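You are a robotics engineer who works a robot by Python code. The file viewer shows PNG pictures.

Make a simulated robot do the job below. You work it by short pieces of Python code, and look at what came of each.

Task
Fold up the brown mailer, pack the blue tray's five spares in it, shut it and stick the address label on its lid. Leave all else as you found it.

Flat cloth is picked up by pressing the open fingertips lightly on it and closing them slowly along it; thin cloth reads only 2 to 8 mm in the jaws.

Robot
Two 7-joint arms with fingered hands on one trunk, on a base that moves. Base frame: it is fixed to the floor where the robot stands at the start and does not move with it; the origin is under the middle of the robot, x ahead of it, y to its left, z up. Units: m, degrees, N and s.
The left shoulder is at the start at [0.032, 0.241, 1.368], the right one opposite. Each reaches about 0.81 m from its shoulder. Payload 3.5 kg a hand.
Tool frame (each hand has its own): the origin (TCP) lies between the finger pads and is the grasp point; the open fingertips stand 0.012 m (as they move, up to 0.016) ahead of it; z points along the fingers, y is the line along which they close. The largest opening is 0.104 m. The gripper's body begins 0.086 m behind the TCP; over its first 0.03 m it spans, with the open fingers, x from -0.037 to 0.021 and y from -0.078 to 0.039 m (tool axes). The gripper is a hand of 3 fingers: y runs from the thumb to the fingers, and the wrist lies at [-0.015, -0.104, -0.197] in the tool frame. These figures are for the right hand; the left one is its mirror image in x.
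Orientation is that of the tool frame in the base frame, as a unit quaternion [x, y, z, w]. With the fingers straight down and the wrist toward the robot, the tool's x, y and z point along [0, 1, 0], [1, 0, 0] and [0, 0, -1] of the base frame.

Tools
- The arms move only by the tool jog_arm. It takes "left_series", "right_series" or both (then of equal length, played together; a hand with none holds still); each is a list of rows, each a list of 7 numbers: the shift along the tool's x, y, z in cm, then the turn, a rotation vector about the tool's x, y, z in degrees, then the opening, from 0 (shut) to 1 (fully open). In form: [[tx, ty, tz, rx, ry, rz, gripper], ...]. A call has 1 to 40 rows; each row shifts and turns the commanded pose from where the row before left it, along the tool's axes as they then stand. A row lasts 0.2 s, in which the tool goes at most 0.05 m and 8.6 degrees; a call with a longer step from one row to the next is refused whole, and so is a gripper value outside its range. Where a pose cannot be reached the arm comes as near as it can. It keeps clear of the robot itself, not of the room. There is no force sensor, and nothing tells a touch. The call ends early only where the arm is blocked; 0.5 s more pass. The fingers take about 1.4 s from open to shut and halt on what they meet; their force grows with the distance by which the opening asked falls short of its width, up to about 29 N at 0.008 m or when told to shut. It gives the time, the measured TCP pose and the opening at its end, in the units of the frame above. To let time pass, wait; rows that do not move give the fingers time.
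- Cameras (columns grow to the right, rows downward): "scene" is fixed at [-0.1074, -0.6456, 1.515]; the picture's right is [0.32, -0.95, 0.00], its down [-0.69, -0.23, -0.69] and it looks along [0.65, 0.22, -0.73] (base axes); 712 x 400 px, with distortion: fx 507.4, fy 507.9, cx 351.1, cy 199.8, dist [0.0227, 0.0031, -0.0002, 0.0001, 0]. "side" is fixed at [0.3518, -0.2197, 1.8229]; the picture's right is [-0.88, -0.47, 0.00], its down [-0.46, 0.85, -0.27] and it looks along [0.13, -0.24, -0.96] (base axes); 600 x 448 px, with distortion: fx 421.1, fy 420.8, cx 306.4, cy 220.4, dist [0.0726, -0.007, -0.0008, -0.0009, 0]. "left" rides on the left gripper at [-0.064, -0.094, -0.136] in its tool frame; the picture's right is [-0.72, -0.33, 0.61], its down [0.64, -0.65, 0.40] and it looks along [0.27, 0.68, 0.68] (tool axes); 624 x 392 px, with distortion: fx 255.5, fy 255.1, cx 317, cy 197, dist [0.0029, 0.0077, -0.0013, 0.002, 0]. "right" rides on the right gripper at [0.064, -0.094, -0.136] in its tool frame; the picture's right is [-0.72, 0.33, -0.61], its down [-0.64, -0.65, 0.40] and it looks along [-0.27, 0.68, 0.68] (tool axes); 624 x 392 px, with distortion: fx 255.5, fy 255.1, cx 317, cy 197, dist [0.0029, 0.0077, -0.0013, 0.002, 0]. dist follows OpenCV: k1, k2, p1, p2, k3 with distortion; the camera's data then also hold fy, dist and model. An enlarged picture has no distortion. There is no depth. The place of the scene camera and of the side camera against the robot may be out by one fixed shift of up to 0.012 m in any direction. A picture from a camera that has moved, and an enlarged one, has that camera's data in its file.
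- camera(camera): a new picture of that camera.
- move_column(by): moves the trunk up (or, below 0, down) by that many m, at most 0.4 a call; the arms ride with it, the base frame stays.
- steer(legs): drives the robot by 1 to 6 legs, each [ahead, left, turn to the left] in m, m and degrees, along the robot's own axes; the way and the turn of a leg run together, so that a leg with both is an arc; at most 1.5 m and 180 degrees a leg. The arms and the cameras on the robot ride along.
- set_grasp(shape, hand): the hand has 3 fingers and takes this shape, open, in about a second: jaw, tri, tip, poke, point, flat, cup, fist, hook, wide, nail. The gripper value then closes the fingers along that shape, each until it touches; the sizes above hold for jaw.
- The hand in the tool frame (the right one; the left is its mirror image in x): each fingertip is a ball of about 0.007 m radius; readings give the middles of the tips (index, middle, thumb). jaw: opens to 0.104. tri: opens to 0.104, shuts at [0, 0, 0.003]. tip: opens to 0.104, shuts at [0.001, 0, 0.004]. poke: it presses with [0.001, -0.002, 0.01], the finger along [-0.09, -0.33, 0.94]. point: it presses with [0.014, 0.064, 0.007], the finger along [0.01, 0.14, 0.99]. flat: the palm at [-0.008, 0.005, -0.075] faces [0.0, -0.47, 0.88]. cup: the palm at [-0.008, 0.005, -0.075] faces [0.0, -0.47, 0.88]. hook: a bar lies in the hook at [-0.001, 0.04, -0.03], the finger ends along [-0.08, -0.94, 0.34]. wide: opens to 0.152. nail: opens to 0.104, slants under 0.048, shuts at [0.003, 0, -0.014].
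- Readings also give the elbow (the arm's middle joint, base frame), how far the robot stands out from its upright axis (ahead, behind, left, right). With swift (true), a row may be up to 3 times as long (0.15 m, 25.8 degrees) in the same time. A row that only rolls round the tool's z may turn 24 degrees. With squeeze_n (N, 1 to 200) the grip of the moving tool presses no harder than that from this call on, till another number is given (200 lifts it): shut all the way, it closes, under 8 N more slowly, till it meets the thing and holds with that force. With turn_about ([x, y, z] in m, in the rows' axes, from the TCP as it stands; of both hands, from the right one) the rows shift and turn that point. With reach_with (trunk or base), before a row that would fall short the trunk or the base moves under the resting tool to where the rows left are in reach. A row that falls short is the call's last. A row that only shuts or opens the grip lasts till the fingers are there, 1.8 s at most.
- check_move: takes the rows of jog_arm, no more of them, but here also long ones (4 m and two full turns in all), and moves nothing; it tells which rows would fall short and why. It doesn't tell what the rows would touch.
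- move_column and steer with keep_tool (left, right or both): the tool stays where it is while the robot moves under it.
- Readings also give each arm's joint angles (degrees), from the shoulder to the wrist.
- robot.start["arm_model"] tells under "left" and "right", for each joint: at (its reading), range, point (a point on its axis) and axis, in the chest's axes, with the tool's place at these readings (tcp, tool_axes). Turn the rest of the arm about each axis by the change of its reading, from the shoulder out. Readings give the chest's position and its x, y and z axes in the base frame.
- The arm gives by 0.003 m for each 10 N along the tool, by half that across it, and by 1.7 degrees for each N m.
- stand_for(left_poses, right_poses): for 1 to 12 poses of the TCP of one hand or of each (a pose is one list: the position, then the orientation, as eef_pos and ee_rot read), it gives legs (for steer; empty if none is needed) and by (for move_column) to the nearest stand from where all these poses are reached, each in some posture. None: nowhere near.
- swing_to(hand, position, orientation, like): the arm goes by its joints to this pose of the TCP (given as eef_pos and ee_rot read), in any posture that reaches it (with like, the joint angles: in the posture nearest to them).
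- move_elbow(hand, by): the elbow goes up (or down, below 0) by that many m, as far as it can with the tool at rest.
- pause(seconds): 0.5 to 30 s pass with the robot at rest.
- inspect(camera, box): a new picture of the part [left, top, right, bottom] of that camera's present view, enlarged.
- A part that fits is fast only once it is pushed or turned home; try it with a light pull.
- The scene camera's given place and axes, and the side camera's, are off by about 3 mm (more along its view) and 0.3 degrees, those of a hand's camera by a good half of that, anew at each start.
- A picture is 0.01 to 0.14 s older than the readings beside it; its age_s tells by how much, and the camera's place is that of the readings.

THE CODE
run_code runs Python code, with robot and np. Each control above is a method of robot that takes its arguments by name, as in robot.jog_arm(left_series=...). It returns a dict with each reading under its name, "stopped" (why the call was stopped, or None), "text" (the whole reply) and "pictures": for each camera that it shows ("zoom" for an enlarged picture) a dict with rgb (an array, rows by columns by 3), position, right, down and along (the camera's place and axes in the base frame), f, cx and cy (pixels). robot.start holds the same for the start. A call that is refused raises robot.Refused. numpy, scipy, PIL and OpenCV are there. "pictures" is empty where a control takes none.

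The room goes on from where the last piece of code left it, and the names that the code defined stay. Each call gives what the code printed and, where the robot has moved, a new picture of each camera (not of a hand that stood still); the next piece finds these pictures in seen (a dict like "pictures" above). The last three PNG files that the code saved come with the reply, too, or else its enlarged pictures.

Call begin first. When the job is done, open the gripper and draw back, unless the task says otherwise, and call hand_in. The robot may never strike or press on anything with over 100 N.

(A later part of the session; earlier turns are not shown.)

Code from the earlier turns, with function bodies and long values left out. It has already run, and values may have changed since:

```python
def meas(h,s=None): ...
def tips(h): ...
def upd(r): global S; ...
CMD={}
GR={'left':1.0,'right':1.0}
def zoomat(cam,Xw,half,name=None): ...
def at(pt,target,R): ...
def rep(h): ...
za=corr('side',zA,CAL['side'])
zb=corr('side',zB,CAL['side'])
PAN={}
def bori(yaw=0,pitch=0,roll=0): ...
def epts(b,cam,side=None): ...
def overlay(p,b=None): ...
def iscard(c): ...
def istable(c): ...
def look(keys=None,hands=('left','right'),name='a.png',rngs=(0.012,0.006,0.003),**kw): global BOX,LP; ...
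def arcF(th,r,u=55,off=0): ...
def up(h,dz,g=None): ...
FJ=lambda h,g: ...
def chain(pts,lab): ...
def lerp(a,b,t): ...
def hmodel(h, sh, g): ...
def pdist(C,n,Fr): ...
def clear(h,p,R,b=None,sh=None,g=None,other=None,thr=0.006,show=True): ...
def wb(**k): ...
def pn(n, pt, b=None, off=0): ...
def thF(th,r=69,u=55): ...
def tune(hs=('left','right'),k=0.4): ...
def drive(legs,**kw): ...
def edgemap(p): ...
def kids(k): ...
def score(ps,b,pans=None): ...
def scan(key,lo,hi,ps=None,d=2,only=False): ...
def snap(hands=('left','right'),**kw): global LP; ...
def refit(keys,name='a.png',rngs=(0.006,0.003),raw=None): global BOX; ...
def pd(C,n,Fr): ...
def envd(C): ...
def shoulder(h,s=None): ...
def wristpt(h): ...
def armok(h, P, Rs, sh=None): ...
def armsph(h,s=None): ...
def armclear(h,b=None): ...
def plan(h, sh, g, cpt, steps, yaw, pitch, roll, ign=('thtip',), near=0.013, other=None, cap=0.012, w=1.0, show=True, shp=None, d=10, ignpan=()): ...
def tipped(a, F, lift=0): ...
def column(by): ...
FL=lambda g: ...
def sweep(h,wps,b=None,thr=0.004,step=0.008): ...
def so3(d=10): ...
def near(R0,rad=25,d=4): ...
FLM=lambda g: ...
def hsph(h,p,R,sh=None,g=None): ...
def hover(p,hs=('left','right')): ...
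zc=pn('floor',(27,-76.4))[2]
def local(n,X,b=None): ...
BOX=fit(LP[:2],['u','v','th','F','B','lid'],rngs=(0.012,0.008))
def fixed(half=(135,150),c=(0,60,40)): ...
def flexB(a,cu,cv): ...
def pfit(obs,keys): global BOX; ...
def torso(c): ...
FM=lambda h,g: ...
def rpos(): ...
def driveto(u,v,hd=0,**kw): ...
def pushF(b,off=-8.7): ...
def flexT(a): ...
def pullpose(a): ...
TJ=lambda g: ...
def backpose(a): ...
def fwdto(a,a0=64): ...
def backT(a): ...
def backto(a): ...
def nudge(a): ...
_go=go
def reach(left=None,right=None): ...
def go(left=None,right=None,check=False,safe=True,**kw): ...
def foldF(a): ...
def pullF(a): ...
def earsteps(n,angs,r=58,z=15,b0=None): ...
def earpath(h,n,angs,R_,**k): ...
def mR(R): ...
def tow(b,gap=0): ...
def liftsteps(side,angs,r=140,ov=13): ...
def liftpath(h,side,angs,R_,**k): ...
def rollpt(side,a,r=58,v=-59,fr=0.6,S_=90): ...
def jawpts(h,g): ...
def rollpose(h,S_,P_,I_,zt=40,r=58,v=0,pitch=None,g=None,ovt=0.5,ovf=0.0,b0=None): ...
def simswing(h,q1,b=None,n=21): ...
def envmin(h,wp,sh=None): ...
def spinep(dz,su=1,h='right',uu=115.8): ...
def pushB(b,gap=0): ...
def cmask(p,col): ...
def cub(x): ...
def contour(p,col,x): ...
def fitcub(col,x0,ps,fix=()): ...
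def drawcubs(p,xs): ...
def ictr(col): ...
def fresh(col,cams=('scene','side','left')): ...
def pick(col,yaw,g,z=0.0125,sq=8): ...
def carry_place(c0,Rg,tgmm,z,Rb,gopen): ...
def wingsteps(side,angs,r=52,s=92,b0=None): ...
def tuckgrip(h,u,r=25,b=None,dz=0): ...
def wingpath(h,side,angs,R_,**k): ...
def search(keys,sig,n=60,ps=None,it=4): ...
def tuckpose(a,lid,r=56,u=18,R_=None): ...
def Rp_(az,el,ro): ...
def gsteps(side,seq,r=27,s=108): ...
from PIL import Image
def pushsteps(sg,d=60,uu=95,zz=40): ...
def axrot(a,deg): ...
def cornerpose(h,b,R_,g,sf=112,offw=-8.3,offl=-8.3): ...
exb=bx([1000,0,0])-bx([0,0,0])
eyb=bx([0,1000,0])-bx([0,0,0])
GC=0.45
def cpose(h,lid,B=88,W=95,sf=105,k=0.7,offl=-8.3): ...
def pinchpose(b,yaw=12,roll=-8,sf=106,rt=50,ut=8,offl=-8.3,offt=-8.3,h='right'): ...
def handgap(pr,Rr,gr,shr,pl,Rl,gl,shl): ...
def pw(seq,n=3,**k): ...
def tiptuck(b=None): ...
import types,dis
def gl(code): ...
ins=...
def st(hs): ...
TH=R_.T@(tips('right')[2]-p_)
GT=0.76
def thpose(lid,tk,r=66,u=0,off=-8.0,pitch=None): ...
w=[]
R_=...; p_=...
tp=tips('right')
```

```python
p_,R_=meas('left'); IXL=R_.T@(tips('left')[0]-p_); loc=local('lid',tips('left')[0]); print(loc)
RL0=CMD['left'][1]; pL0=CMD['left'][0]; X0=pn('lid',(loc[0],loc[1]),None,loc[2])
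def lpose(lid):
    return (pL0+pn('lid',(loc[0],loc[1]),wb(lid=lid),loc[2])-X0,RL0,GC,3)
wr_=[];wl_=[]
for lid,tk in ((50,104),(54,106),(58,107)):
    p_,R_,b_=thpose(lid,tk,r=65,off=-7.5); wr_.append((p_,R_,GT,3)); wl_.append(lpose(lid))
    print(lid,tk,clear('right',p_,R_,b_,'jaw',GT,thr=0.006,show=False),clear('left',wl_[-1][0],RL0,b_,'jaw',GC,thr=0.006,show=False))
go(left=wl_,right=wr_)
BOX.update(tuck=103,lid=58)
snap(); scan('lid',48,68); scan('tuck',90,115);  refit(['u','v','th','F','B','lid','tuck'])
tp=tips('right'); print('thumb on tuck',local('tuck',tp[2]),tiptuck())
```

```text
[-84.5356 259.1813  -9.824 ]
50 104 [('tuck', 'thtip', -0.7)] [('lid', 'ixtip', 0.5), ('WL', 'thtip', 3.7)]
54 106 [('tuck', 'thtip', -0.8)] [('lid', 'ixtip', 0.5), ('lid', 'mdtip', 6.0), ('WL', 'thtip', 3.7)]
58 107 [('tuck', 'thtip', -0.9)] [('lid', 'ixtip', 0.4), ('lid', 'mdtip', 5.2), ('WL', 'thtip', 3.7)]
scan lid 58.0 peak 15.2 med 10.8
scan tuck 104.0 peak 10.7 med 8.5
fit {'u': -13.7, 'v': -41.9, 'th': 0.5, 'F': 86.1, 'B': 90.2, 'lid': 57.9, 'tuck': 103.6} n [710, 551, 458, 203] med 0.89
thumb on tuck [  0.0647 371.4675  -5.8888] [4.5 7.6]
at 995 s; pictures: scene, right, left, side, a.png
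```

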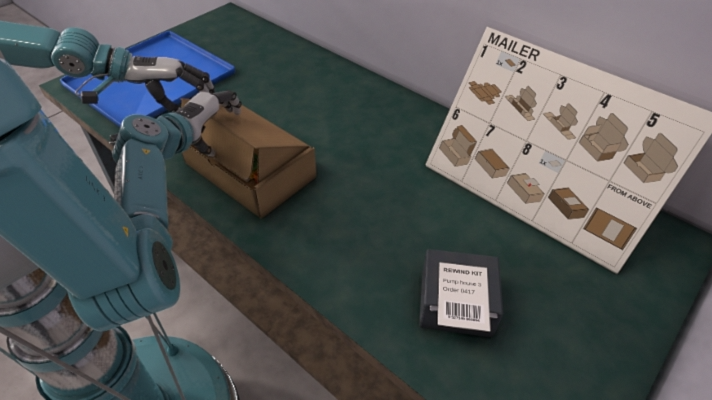

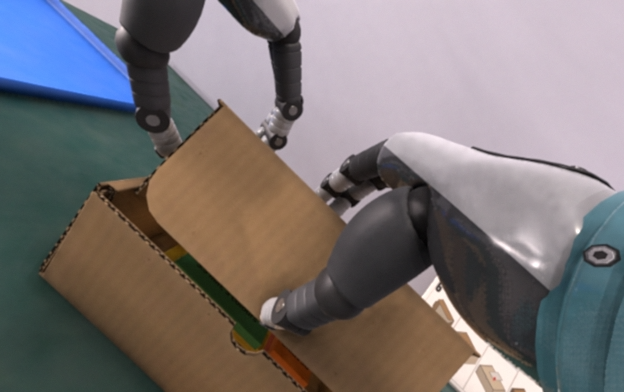

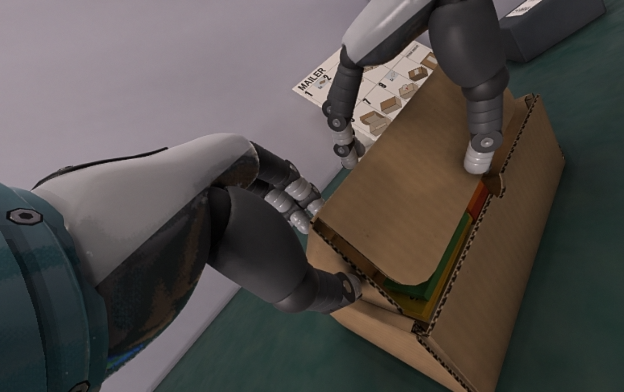

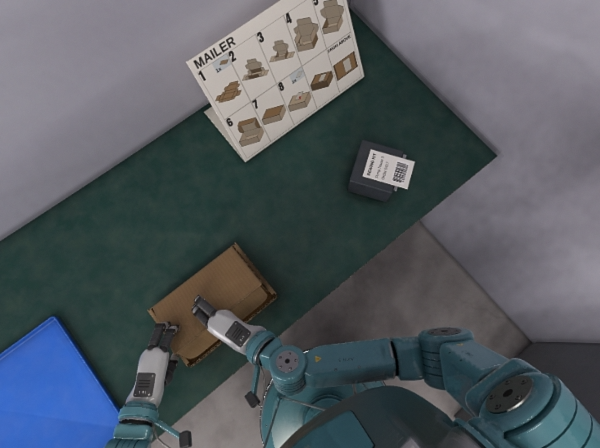

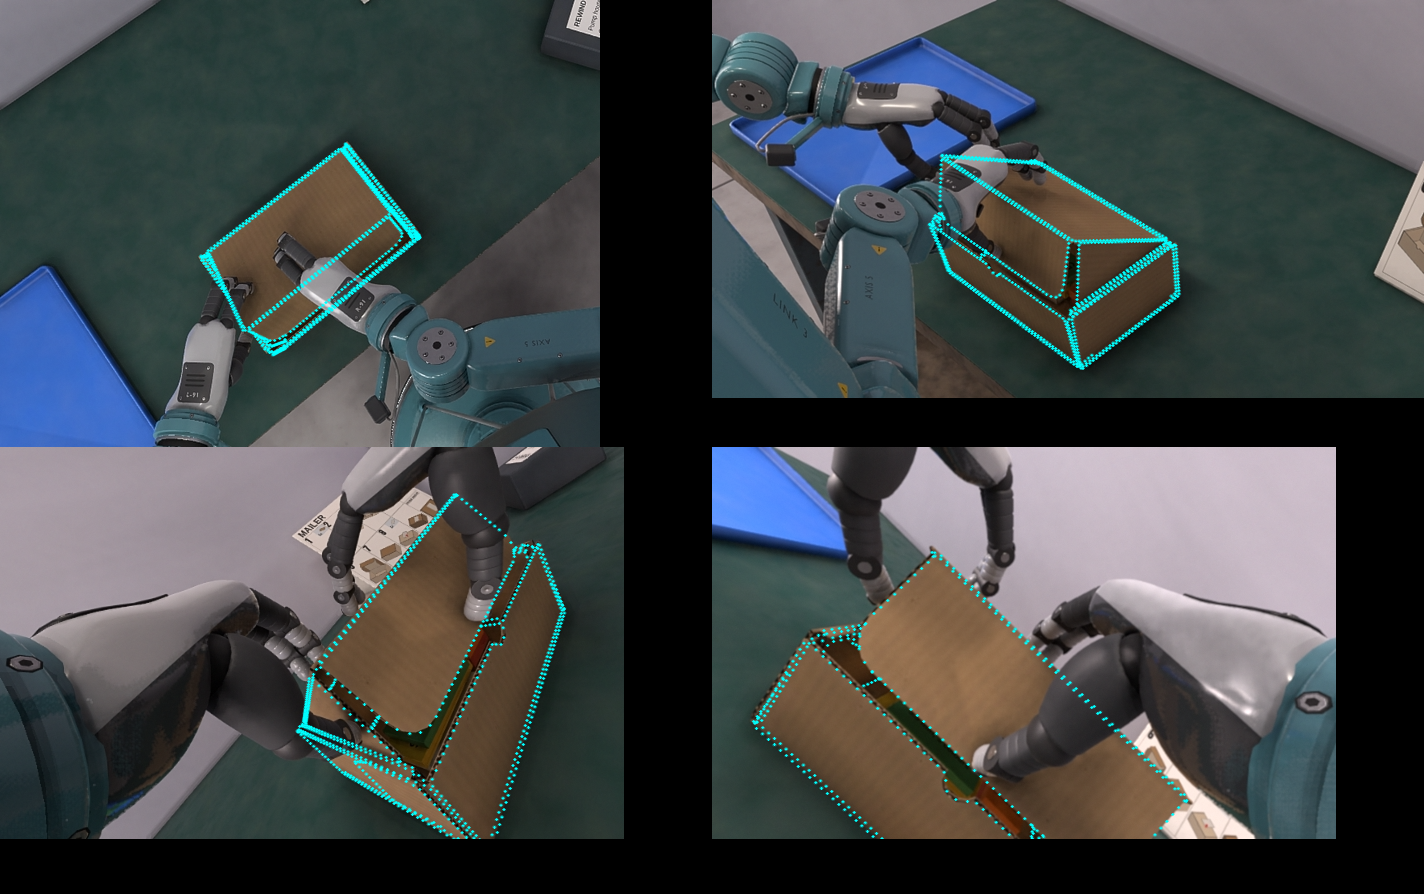

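```python
pR0,RR0=CMD['right'][:2]; locT=local('tuck',tips('right')[2]); XT0=pn('tuck',(locT[0],locT[1]),None,locT[2])
pL0,RL0=CMD['left'][:2]; loc=local('lid',tips('left')[0]); X0=pn('lid',(loc[0],loc[1]),None,loc[2]); print(loc)
wr_=[];wl_=[]
for lid,tk,dr in ((61,103.6,-2),(64,103,-6)):
    b_=wb(lid=lid,tuck=tk)
    p_=pR0+pn('tuck',(locT[0],locT[1]+dr),b_,locT[2])-XT0
    wr_.append((p_,RR0,GT,3)); wl_.append(lpose(lid))
    print(lid,tk,tiptuck(b_),clear('right',p_,RR0,b_,'jaw',GT,thr=0.006,show=False),clear('left',wl_[-1][0],RL0,b_,'jaw',GC,thr=0.006,show=False))
go(left=wl_,right=wr_)
BOX.update(tuck=103,lid=64)
snap(); scan('lid',55,72); refit(['u','v','th','F','B','lid','tuck'])
tp=tips('right'); print('thumb on tuck',local('tuck',tp[2]),tiptuck())
```

```text
[-83.7478 259.8966  -8.3804]
61 103.6 [ 4.3 -0.7] [('tuck', 'thtip', -2.9)] [('lid', 'ixtip', -1.1), ('lid', 'mdtip', 3.2), ('WL', 'thtip', 3.1)]
64 103 [ 3.8 -8.5] [('tuck', 'thtip', -2.9)] [('lid', 'ixtip', -1.0), ('lid', 'mdtip', 2.7), ('WL', 'thtip', 3.1)]
scan lid 61.0 peak 14.2 med 10.6
fit {'u': -13.7, 'v': -42.6, 'th': 0.5, 'F': 86.6, 'B': 89.5, 'lid': 63.3, 'tuck': 103.2} n [706, 541, 442, 210] med 0.92
thumb on tuck [ -0.3379 370.1289  -5.7466] [ 4.1 -5. ]
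at 997 s; pictures: scene, right, left, side, a.png
```

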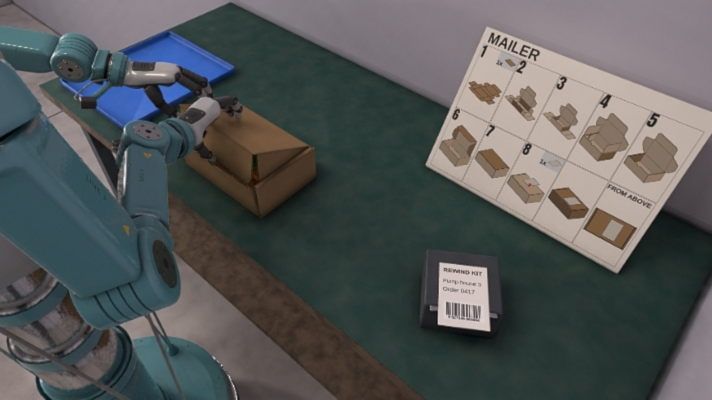

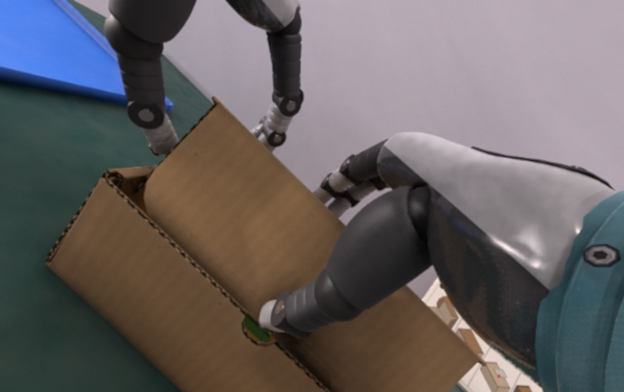

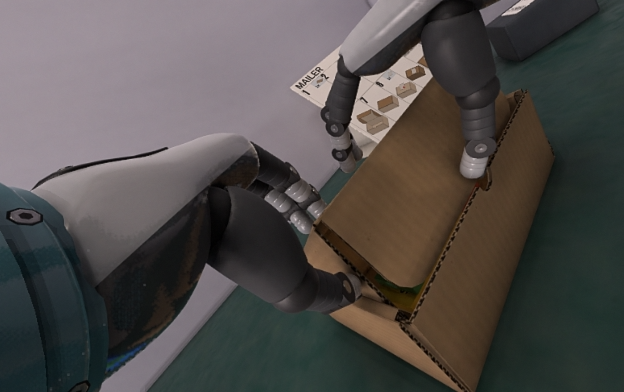

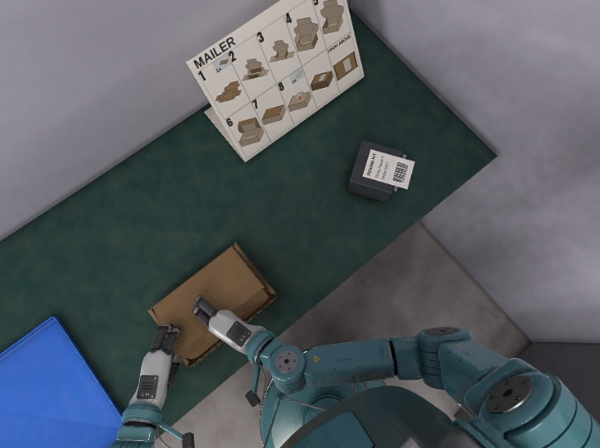

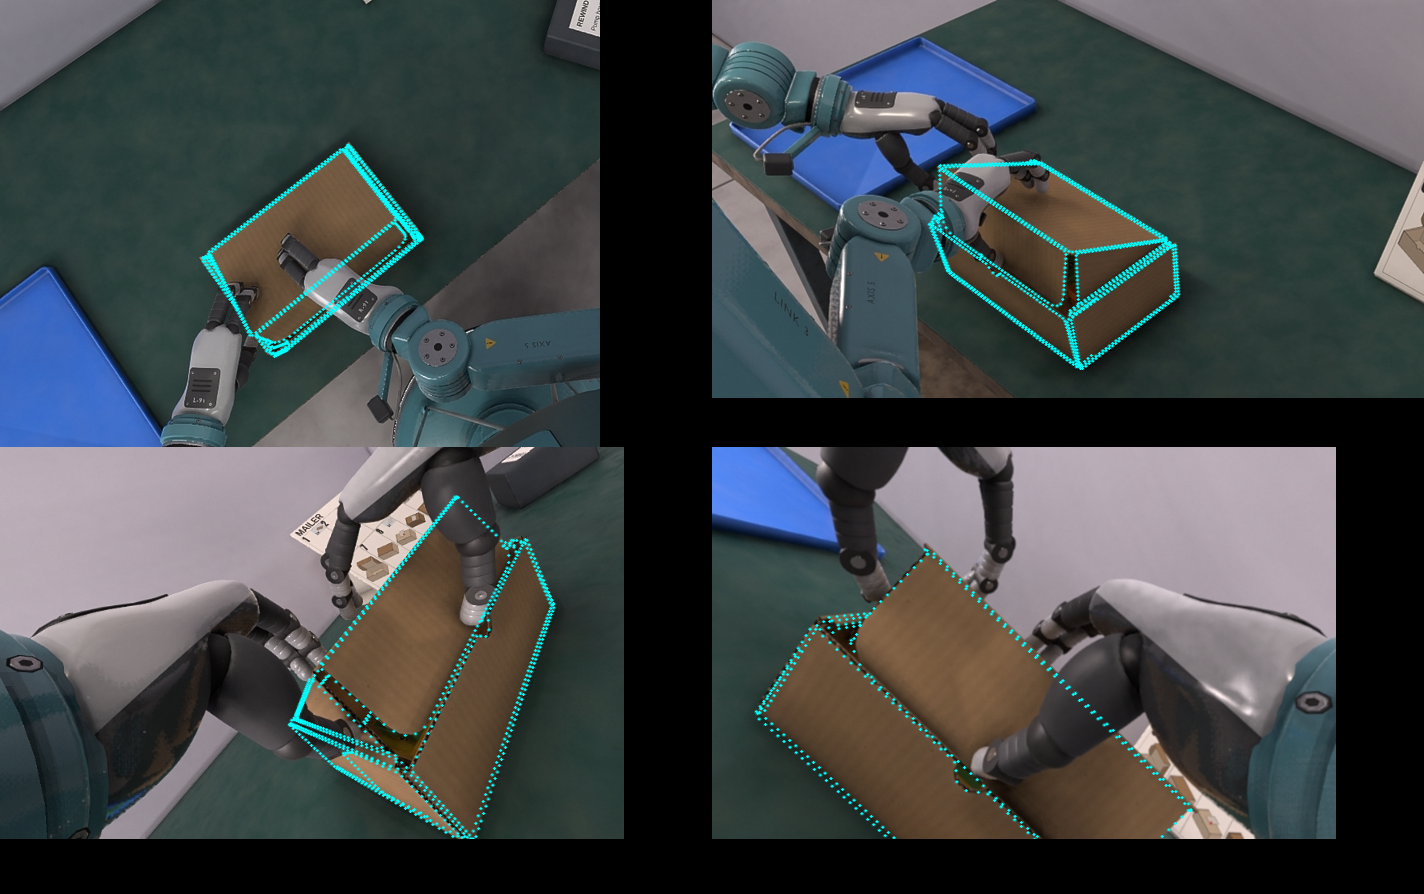

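```python
pL0,RL0=CMD['left'][:2]; loc=local('lid',tips('left')[0]); X0=pn('lid',(loc[0],loc[1]),None,loc[2]); print(loc)
b_=wb(lid=68.5,tuck=101); wl_=[lpose(68.5)]
wl_=[(wl_[0][0]-0.004*exb,)+wl_[0][1:]]
print(tiptuck(b_),clear('left',wl_[-1][0],RL0,b_,'jaw',GC,thr=0.008,show=False))
pR0,RR0=CMD['right'][:2]
go(left=wl_,right=[(pR0-0.002*eyb,RR0,GT,3)])
go(right=[(pR0-0.016*eyb+np.array([0,0,0.012]),RR0,GT,3)])
BOX.update(tuck=99,lid=68)
snap(); scan('lid',55,78); refit(['u','v','th','F','B','lid','tuck'])
print(tiptuck())
```

```text
[-82.6542 260.0573  -5.9728]
[  2.4 -18.2] [('lid', 'ixtip', -3.5), ('lid', 'mdtip', -0.5), ('WL', 'thtip', 7.0), ('WL', 'mdtip', 3.6)]
scan lid 63.0 peak 13.8 med 9.5
fit {'u': -14.2, 'v': -41.4, 'th': 0.6, 'F': 85.8, 'B': 90.3, 'lid': 62.0, 'tuck': 97.8} n [652, 481, 401, 184] med 0.93
[-2.7 -1.3]
at 999 s; pictures: scene, right, left, side, a.png
```

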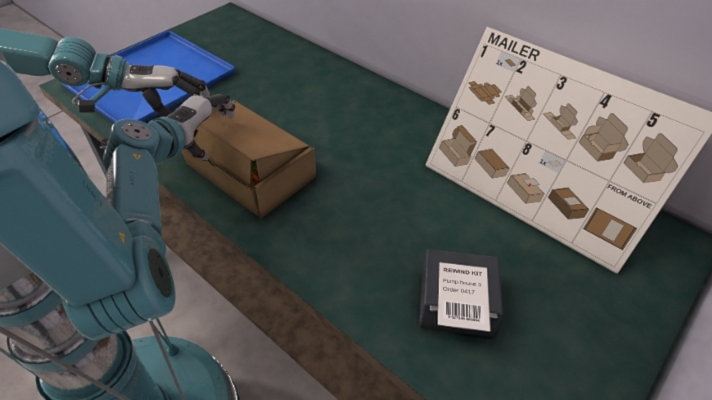

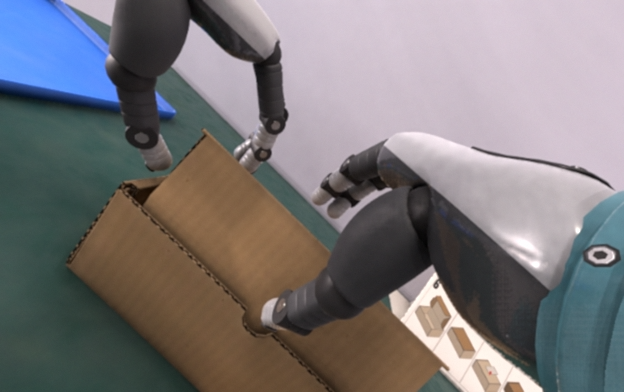

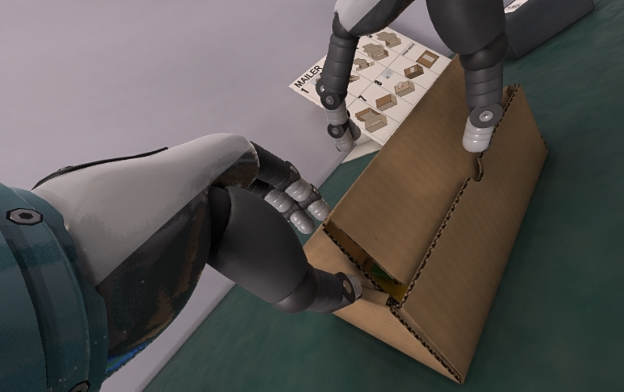

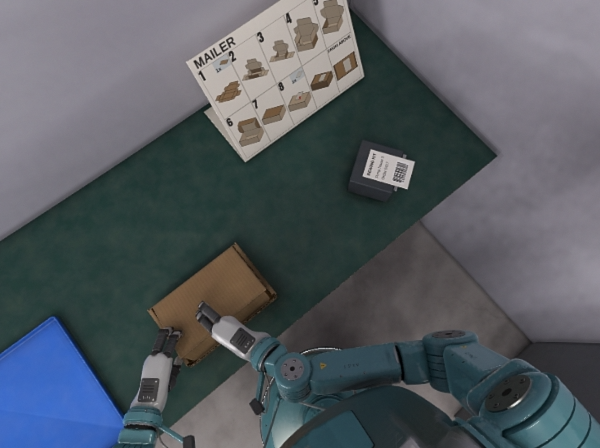

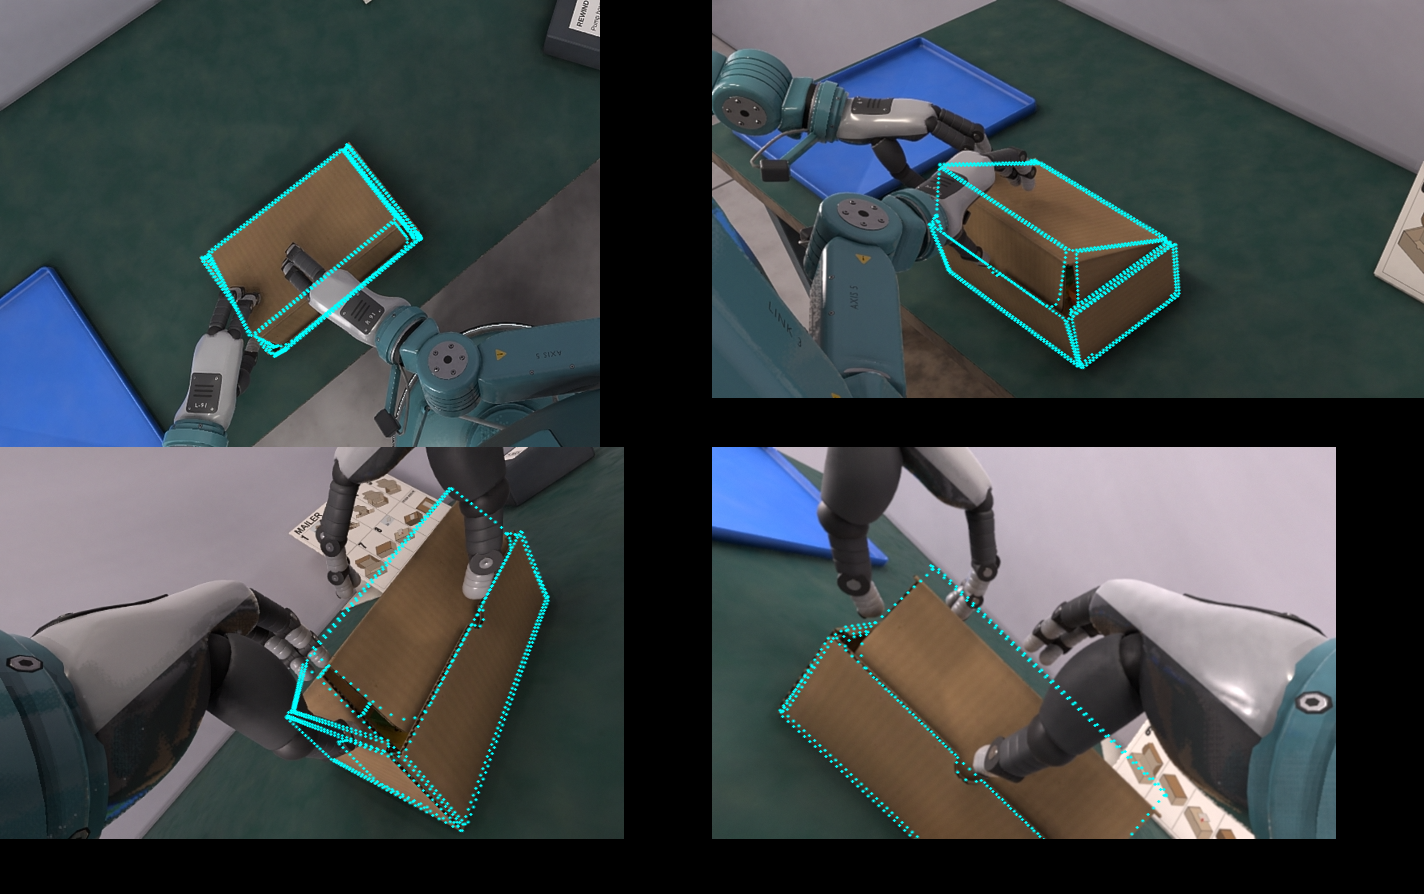

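```python
BOX.update(lid=68,tuck=99,B=90)
refit(['lid','tuck'],rngs=(0.004,0.002))
FG=np.array([-0.0025,0.0466,0.0035])
Rpz=bori(12,8,-5)
def lidpress(lid,s=130,u=0,off=-8.0): return at(FG,pn('lid',(u,157+s),wb(lid=lid),off),Rpz)
pR0,RR0=CMD['right'][:2]
w=[(pR0+np.array([0,-0.015,0.02]),RR0,GT),(lidpress(BOX['lid'],off=-25),Rpz,GT),(lidpress(BOX['lid'],off=-9),Rpz,GT,3)]
sweep('right',w[:2])
go(right=w)
pL0,RL0=CMD['left'][:2]
go(left=[(pL0+np.array([-0.02,0,0.03]),RL0,GC),(pL0+np.array([-0.07,-0.02,0.04]),RL0,GC)],right=[(lidpress(BOX['lid']),Rpz,GT),(lidpress(BOX['lid']),Rpz,GT)])
go(right=[(lidpress(l_),Rpz,GT,3) for l_ in (74,80,85)])
BOX.update(lid=85,tuck=92)
snap(); scan('lid',70,92); refit(['u','v','th','F','B','lid','tuck'],rngs=(0.004,0.002))
```

```text
fit {'lid': 67.5, 'tuck': 99.5} n [717, 530, 463, 180] med 0.88
sweep {}
scan lid 80.0 peak 8.8 med 8.1
fit {'u': -14.2, 'v': -41.7, 'th': 0.4, 'F': 85.8, 'B': 89.6, 'lid': 81.1, 'tuck': 92.2} n [730, 475, 554, 395] med 0.96
at 1004 s; pictures: scene, right, left, side, a.png
```

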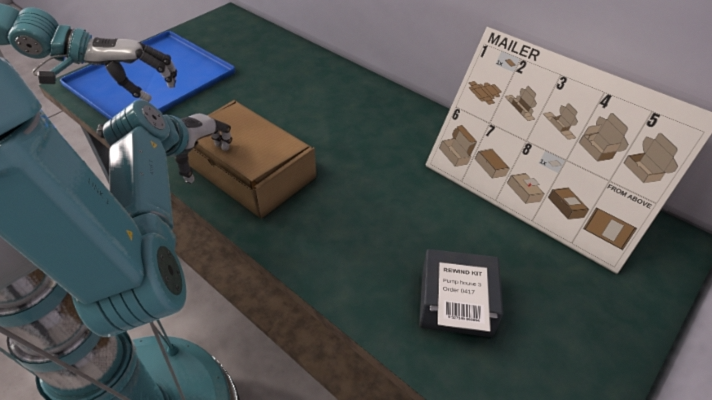

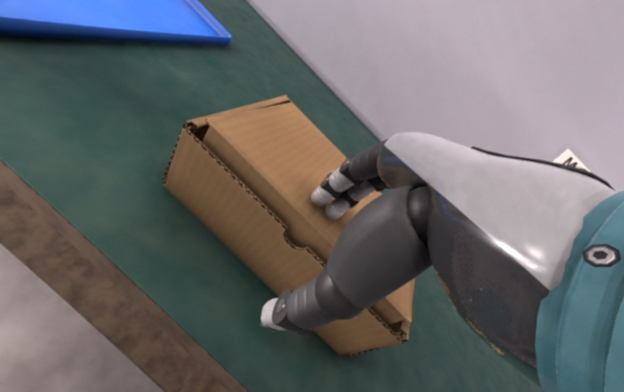

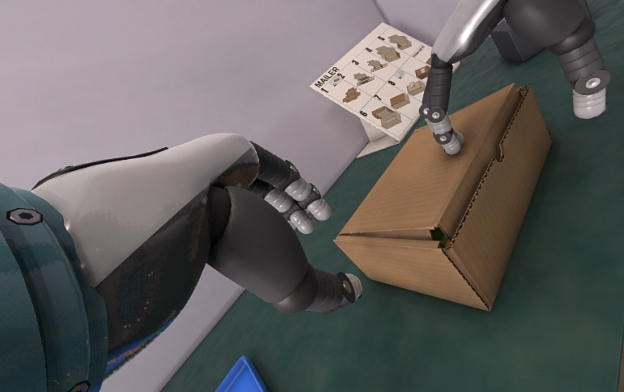

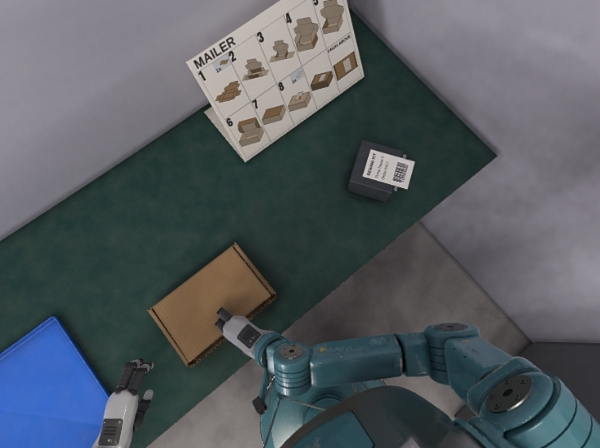

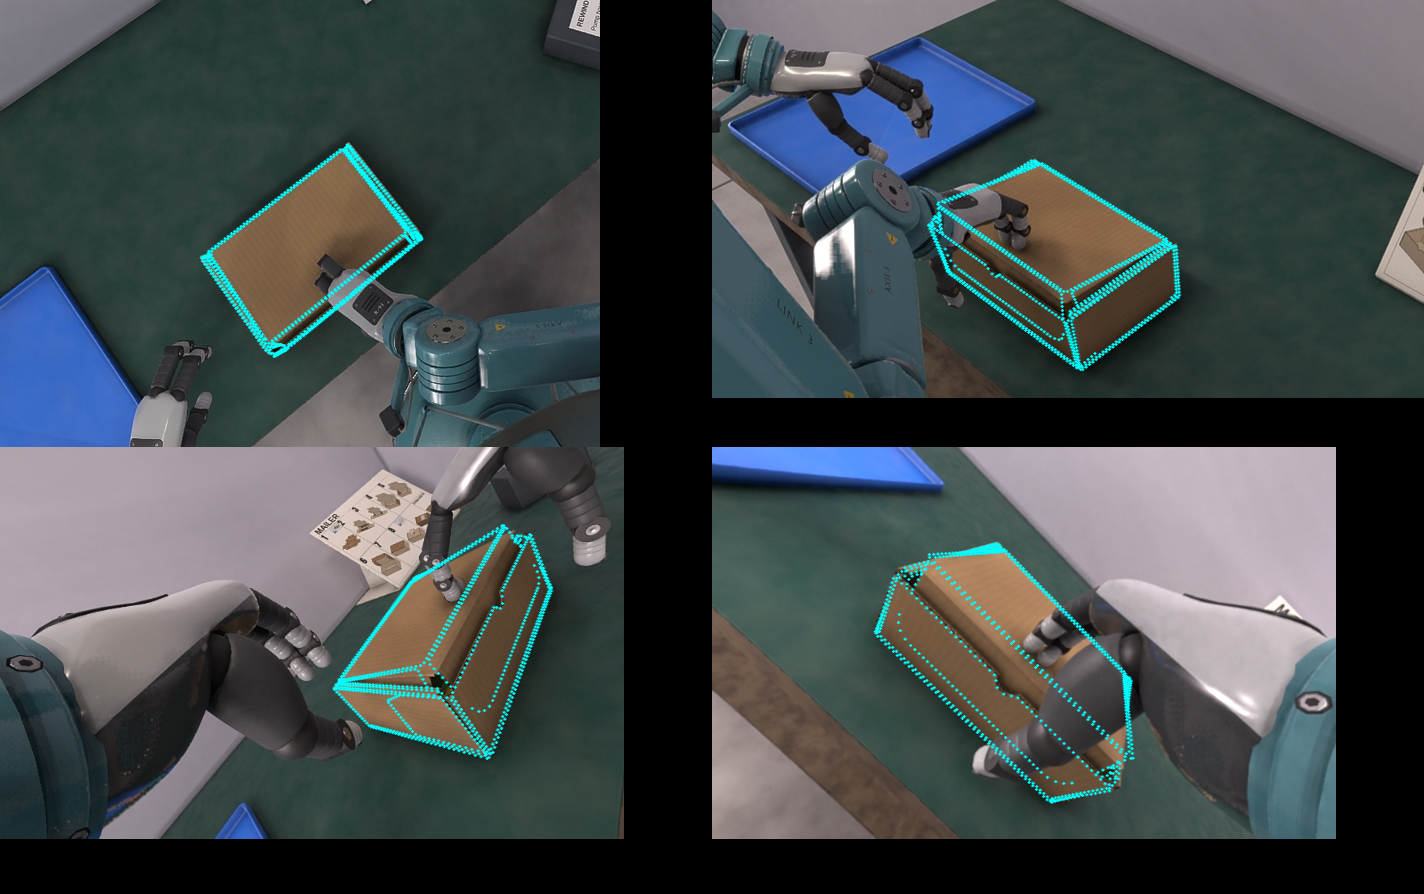

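```python
for l_ in (85,88,90,91.5,92.5):
    go(right=[(lidpress(l_),Rpz,GT,2)])
    p_,R_=meas('right'); tp=tips('right')
    print(l_,np.round((p_-CMD['right'][0])*1000,1),np.round(tp[:2,2]*1000,1))
BOX.update(lid=91,tuck=88)
snap(); refit(['u','v','th','F','B'],rngs=(0.004,0.002))
```

```text
85 [-0.2  1.5  1.7] [103.1 101. ]
88 [-0.1  0.5  2.1] [96.9 96.5]
90 [-0.1  0.5  2.2] [92.4 92. ]
91.5 [-1.5  0.1  1. ] [87.8 88. ]
92.5 [-1.1 -0.5  1.4] [86.  84.1]
fit {'u': -14.0, 'v': -41.6, 'th': 0.3, 'F': 85.8, 'B': 90.4} n [801, 655, 727, 542] med 1.07
at 1008 s; pictures: scene, right, side, a.png
```

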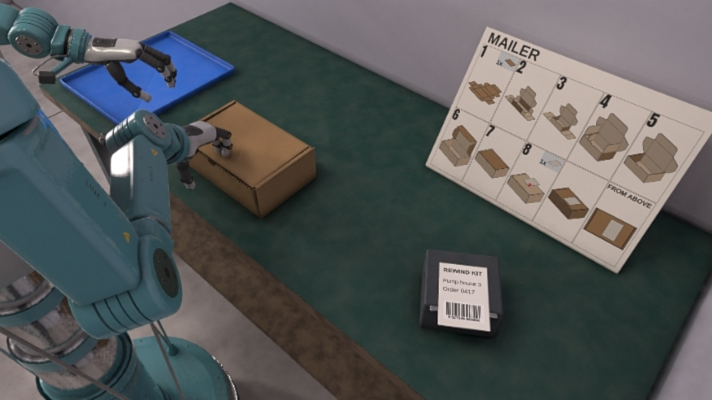

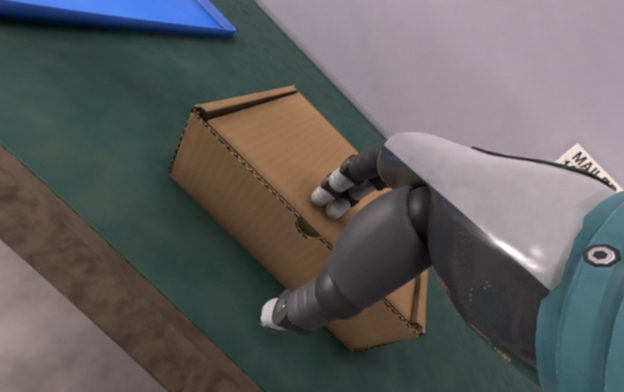

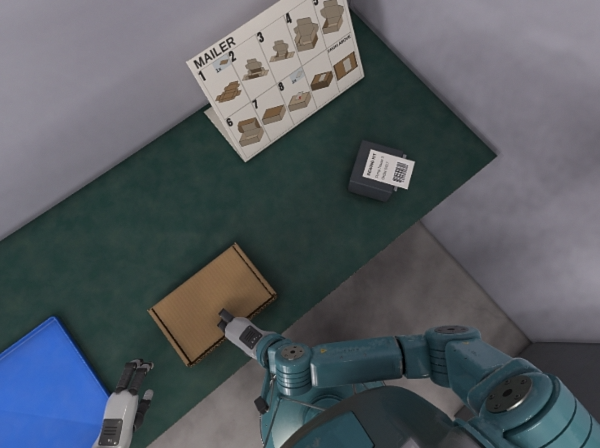

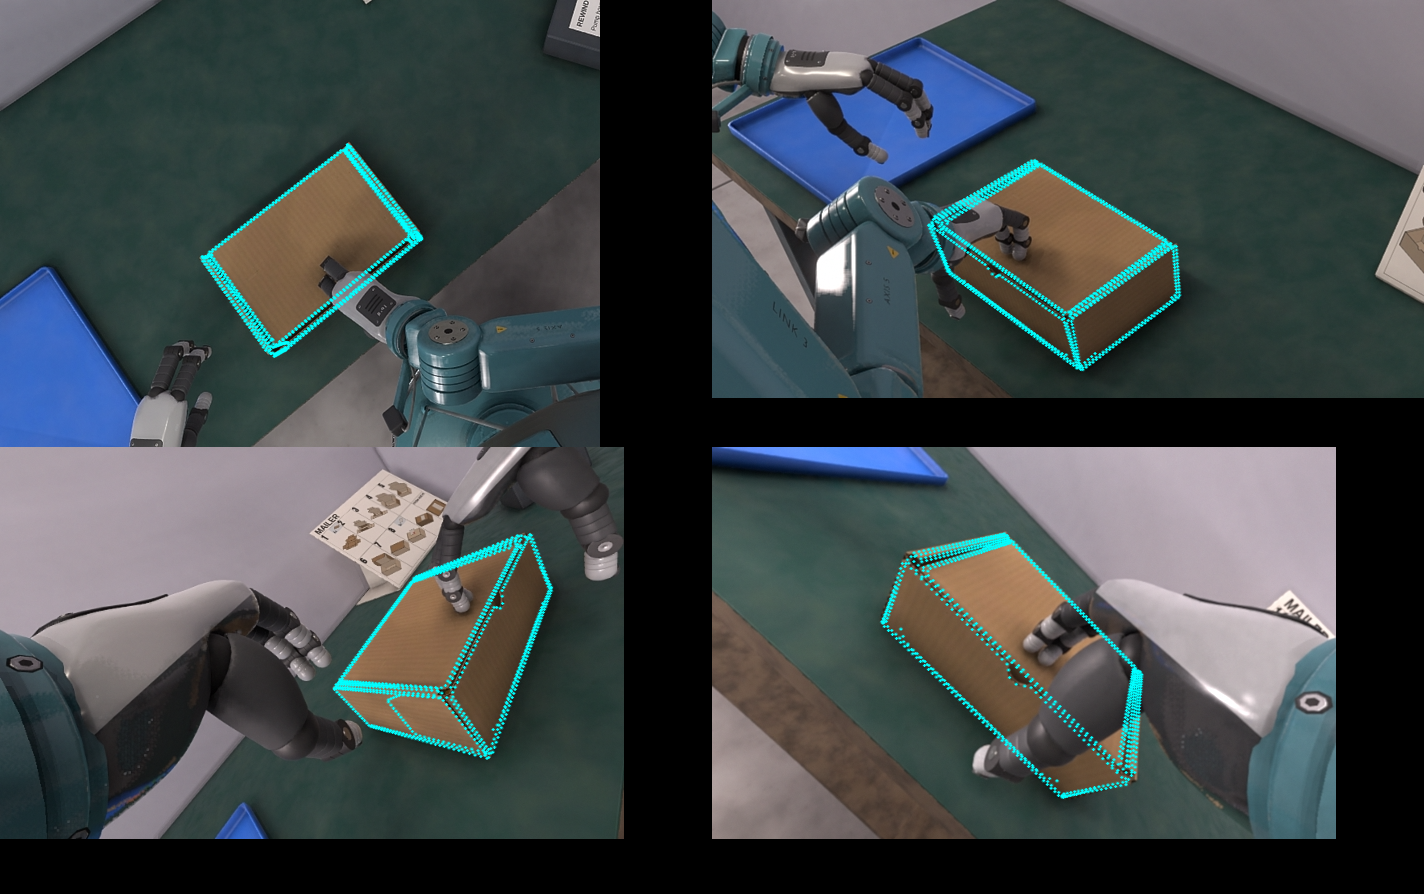

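```python
for l_ in (93.5,):
    go(right=[(lidpress(l_),Rpz,GT,2)])
    p_,R_=meas('right'); tp=tips('right')
    print(l_,np.round((p_-CMD['right'][0])*1000,1),np.round(tp[:2,2]*1000,1))
robot.pause(seconds=1.0)
go(right=[(lidpress(88),Rpz,GT,4),(lidpress(88)+np.array([0.0,0,0.04]),Rpz,GT,2),(lidpress(88)+np.array([0.16,-0.02,0.08]),bori(30,8,-10),GT)])
upd(robot.pause(seconds=3))
snap(); scan('lid',75,95,d=0.5); refit(['u','v','th','F','B','lid'],rngs=(0.004,0.002))
```

```text
93.5 [-1.   1.7  5.3] [86.4 85.1]
scan lid 87.0 peak 11.1 med 8.8
fit {'u': -13.7, 'v': -41.8, 'th': 0.3, 'F': 85.8, 'B': 89.7, 'lid': 88.3} n [874, 478, 674, 715] med 1.09
at 1016 s; pictures: scene, right, side, a.png
```

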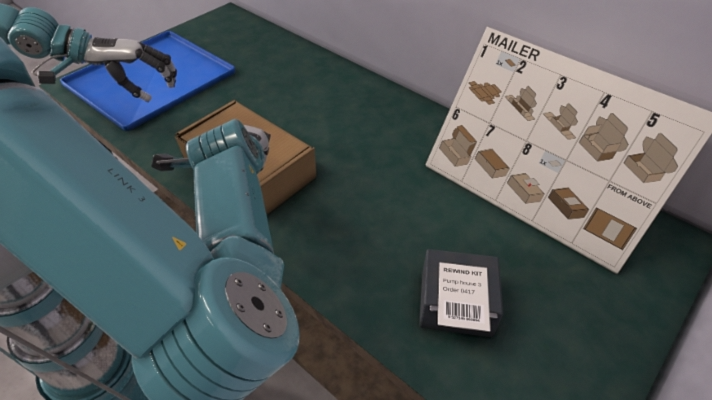

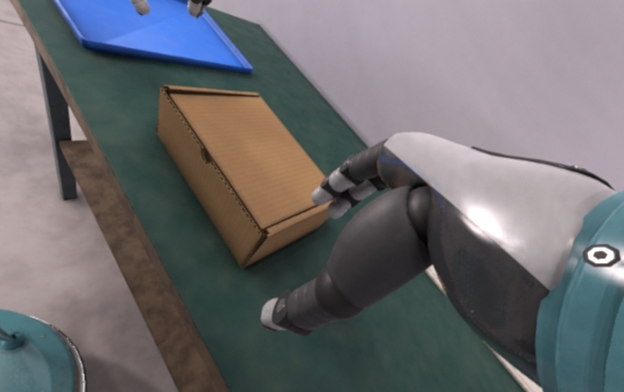

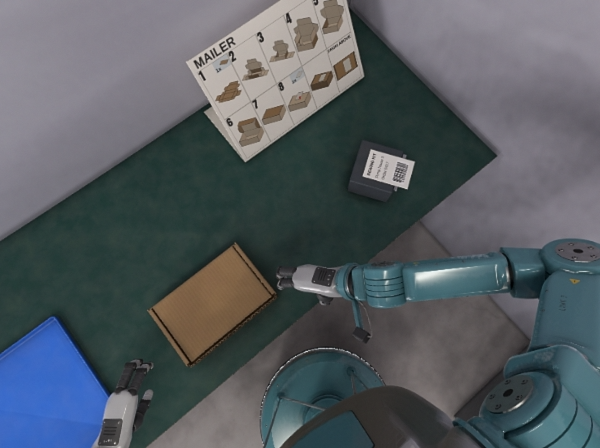

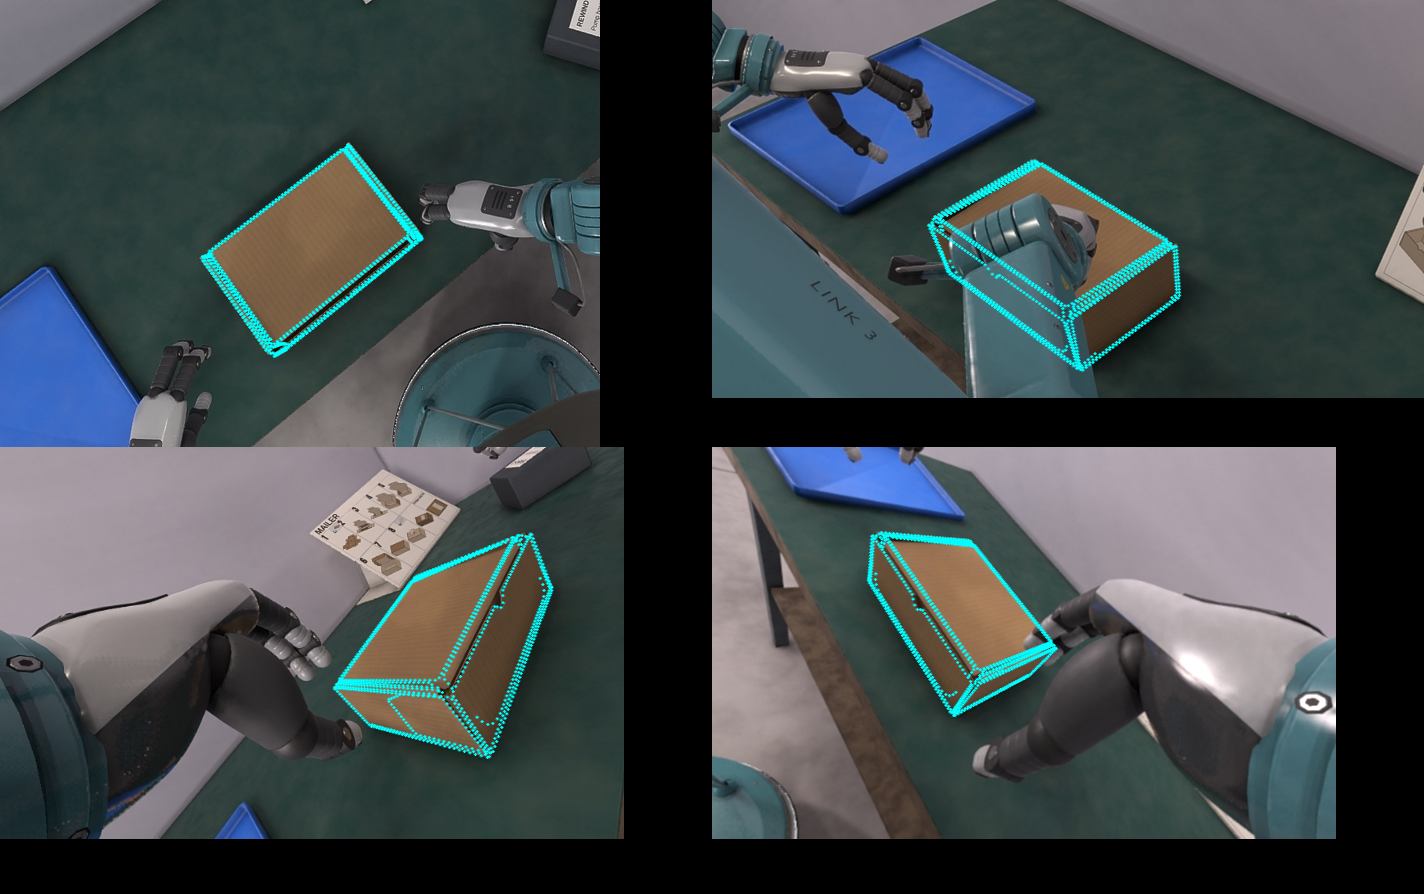

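```python
BOX.update(lid=92,tuck=87,B=90)
z1=robot.inspect(camera='side',box=[335,125,435,210])['pictures']['zoom']
z2=robot.inspect(camera='scene',box=[385,235,555,345])['pictures']['zoom']
z3=robot.inspect(camera='scene',box=[490,130,670,270])['pictures']['zoom']
print(z1['rgb'].shape,z2['rgb'].shape)
```

```text
(447, 600, 3) (398, 712, 3)
at 1016 s; pictures: 1636_zoom.png, 1637_zoom.png, 1638_zoom.png
```

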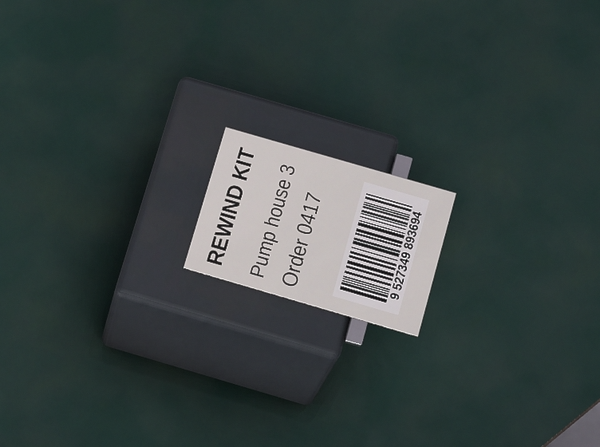

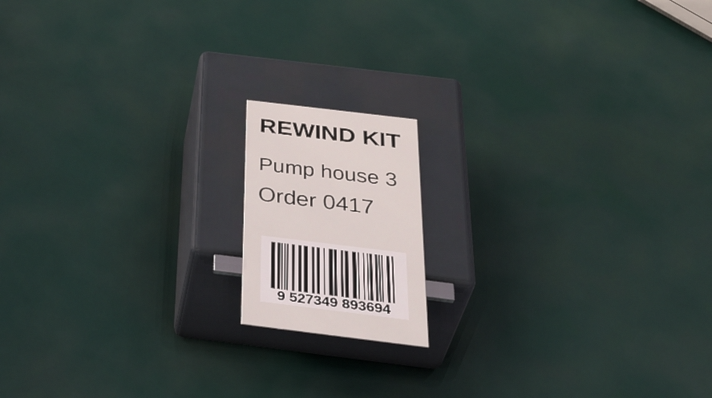

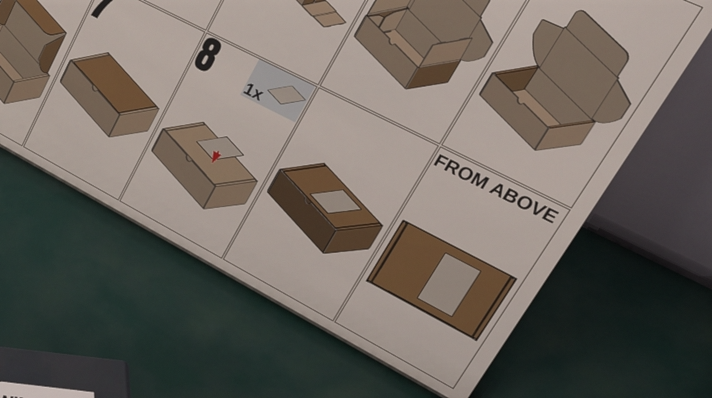

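```python
import cv2
Xl=np.array([0.52,-0.03,0.07])
za=zoomat('side',Xl,0.11); zb=zoomat('scene',Xl,0.11)
def quad(pic,thr=150):
    g_=pic['rgb'].min(axis=2).astype(np.uint8)
    m=(g_>thr).astype(np.uint8); m=cv2.morphologyEx(m,cv2.MORPH_CLOSE,np.ones((3,3),np.uint8))
    cs,_=cv2.findContours(m,cv2.RETR_EXTERNAL,cv2.CHAIN_APPROX_NONE)
    H_,W_=m.shape
    cs=[c for c in cs if cv2.contourArea(c)>3000]
    c=min(cs,key=lambda c:np.linalg.norm(c[:,0].mean(0)-[W_/2,H_/2]))
    pts=c[:,0].astype(float)
    mm=np.zeros_like(m); cv2.drawContours(mm,[c],-1,1,-1); mm=cv2.morphologyEx(mm,cv2.MORPH_OPEN,np.ones((25,25),np.uint8))
    c2=max(cv2.findContours(mm,cv2.RETR_EXTERNAL,cv2.CHAIN_APPROX_NONE)[0],key=cv2.contourArea)
    ap=cv2.approxPolyDP(cv2.convexHull(c2),18,True)[:,0].astype(float)
    return ap,pts
for z_ in (za,zb): print(quad(z_)[0])
Image.fromarray(za['rgb']).save('za.png'); Image.fromarray(zb['rgb']).save('zb.png')
zc=robot.inspect(camera='scene',box=[570,170,660,265])['pictures']['zoom']; Image.fromarray(zc['rgb']).save('zc.png')
```

```text
Traceback (most recent call last):
  File "code208", line 3, in <module>
    za=zoomat('side',Xl,0.11); zb=zoomat('scene',Xl,0.11)
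  File "code16", line 14, in zoomat
    z=corr(cam,robot.inspect(camera=cam,box=[int(l),int(t),int(l+2*hw),int(t+2*hh)])['pictures']['zoom'],CAL[cam])
               ~~~~~~~~~~~~~^^^^^^^^^^^^^^^^^^^^^^^^^^^^^^^^^^^^^^^^^^^^^^^^^^^^^^^^
Refused: the box must be [left, top, right, bottom]
at 1016 s; pictures: none, as the robot has not moved
```

```python
za=zoomat('side',Xl,50); zb=zoomat('scene',Xl,70)
def quad(pic,thr=150):
    g_=pic['rgb'].min(axis=2).astype(np.uint8)
    m=(g_>thr).astype(np.uint8); m=cv2.morphologyEx(m,cv2.MORPH_CLOSE,np.ones((3,3),np.uint8))
    cs,_=cv2.findContours(m,cv2.RETR_EXTERNAL,cv2.CHAIN_APPROX_NONE)
    H_,W_=m.shape
    cs=[c for c in cs if cv2.contourArea(c)>3000]
    c=min(cs,key=lambda c:np.linalg.norm(c[:,0].mean(0)-[W_/2,H_/2]))
    ap=cv2.approxPolyDP(c,6,True)[:,0].astype(float)
    return ap
for z_ in (za,zb): print(quad(z_).tolist())
Image.fromarray(za['rgb']).save('za.png'); Image.fromarray(zb['rgb']).save('zb.png')
zc=robot.inspect(camera='scene',box=[570,170,660,265])['pictures']['zoom']; Image.fromarray(zc['rgb']).save('zc.png')
```

```text
[[228.0, 144.0], [180.0, 303.0], [444.0, 380.0], [487.0, 219.0]]
[[197.0, 65.0], [189.0, 379.0], [327.0, 397.0], [451.0, 397.0], [435.0, 92.0]]
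at 1016 s; pictures: za.png, zb.png, zc.png
```

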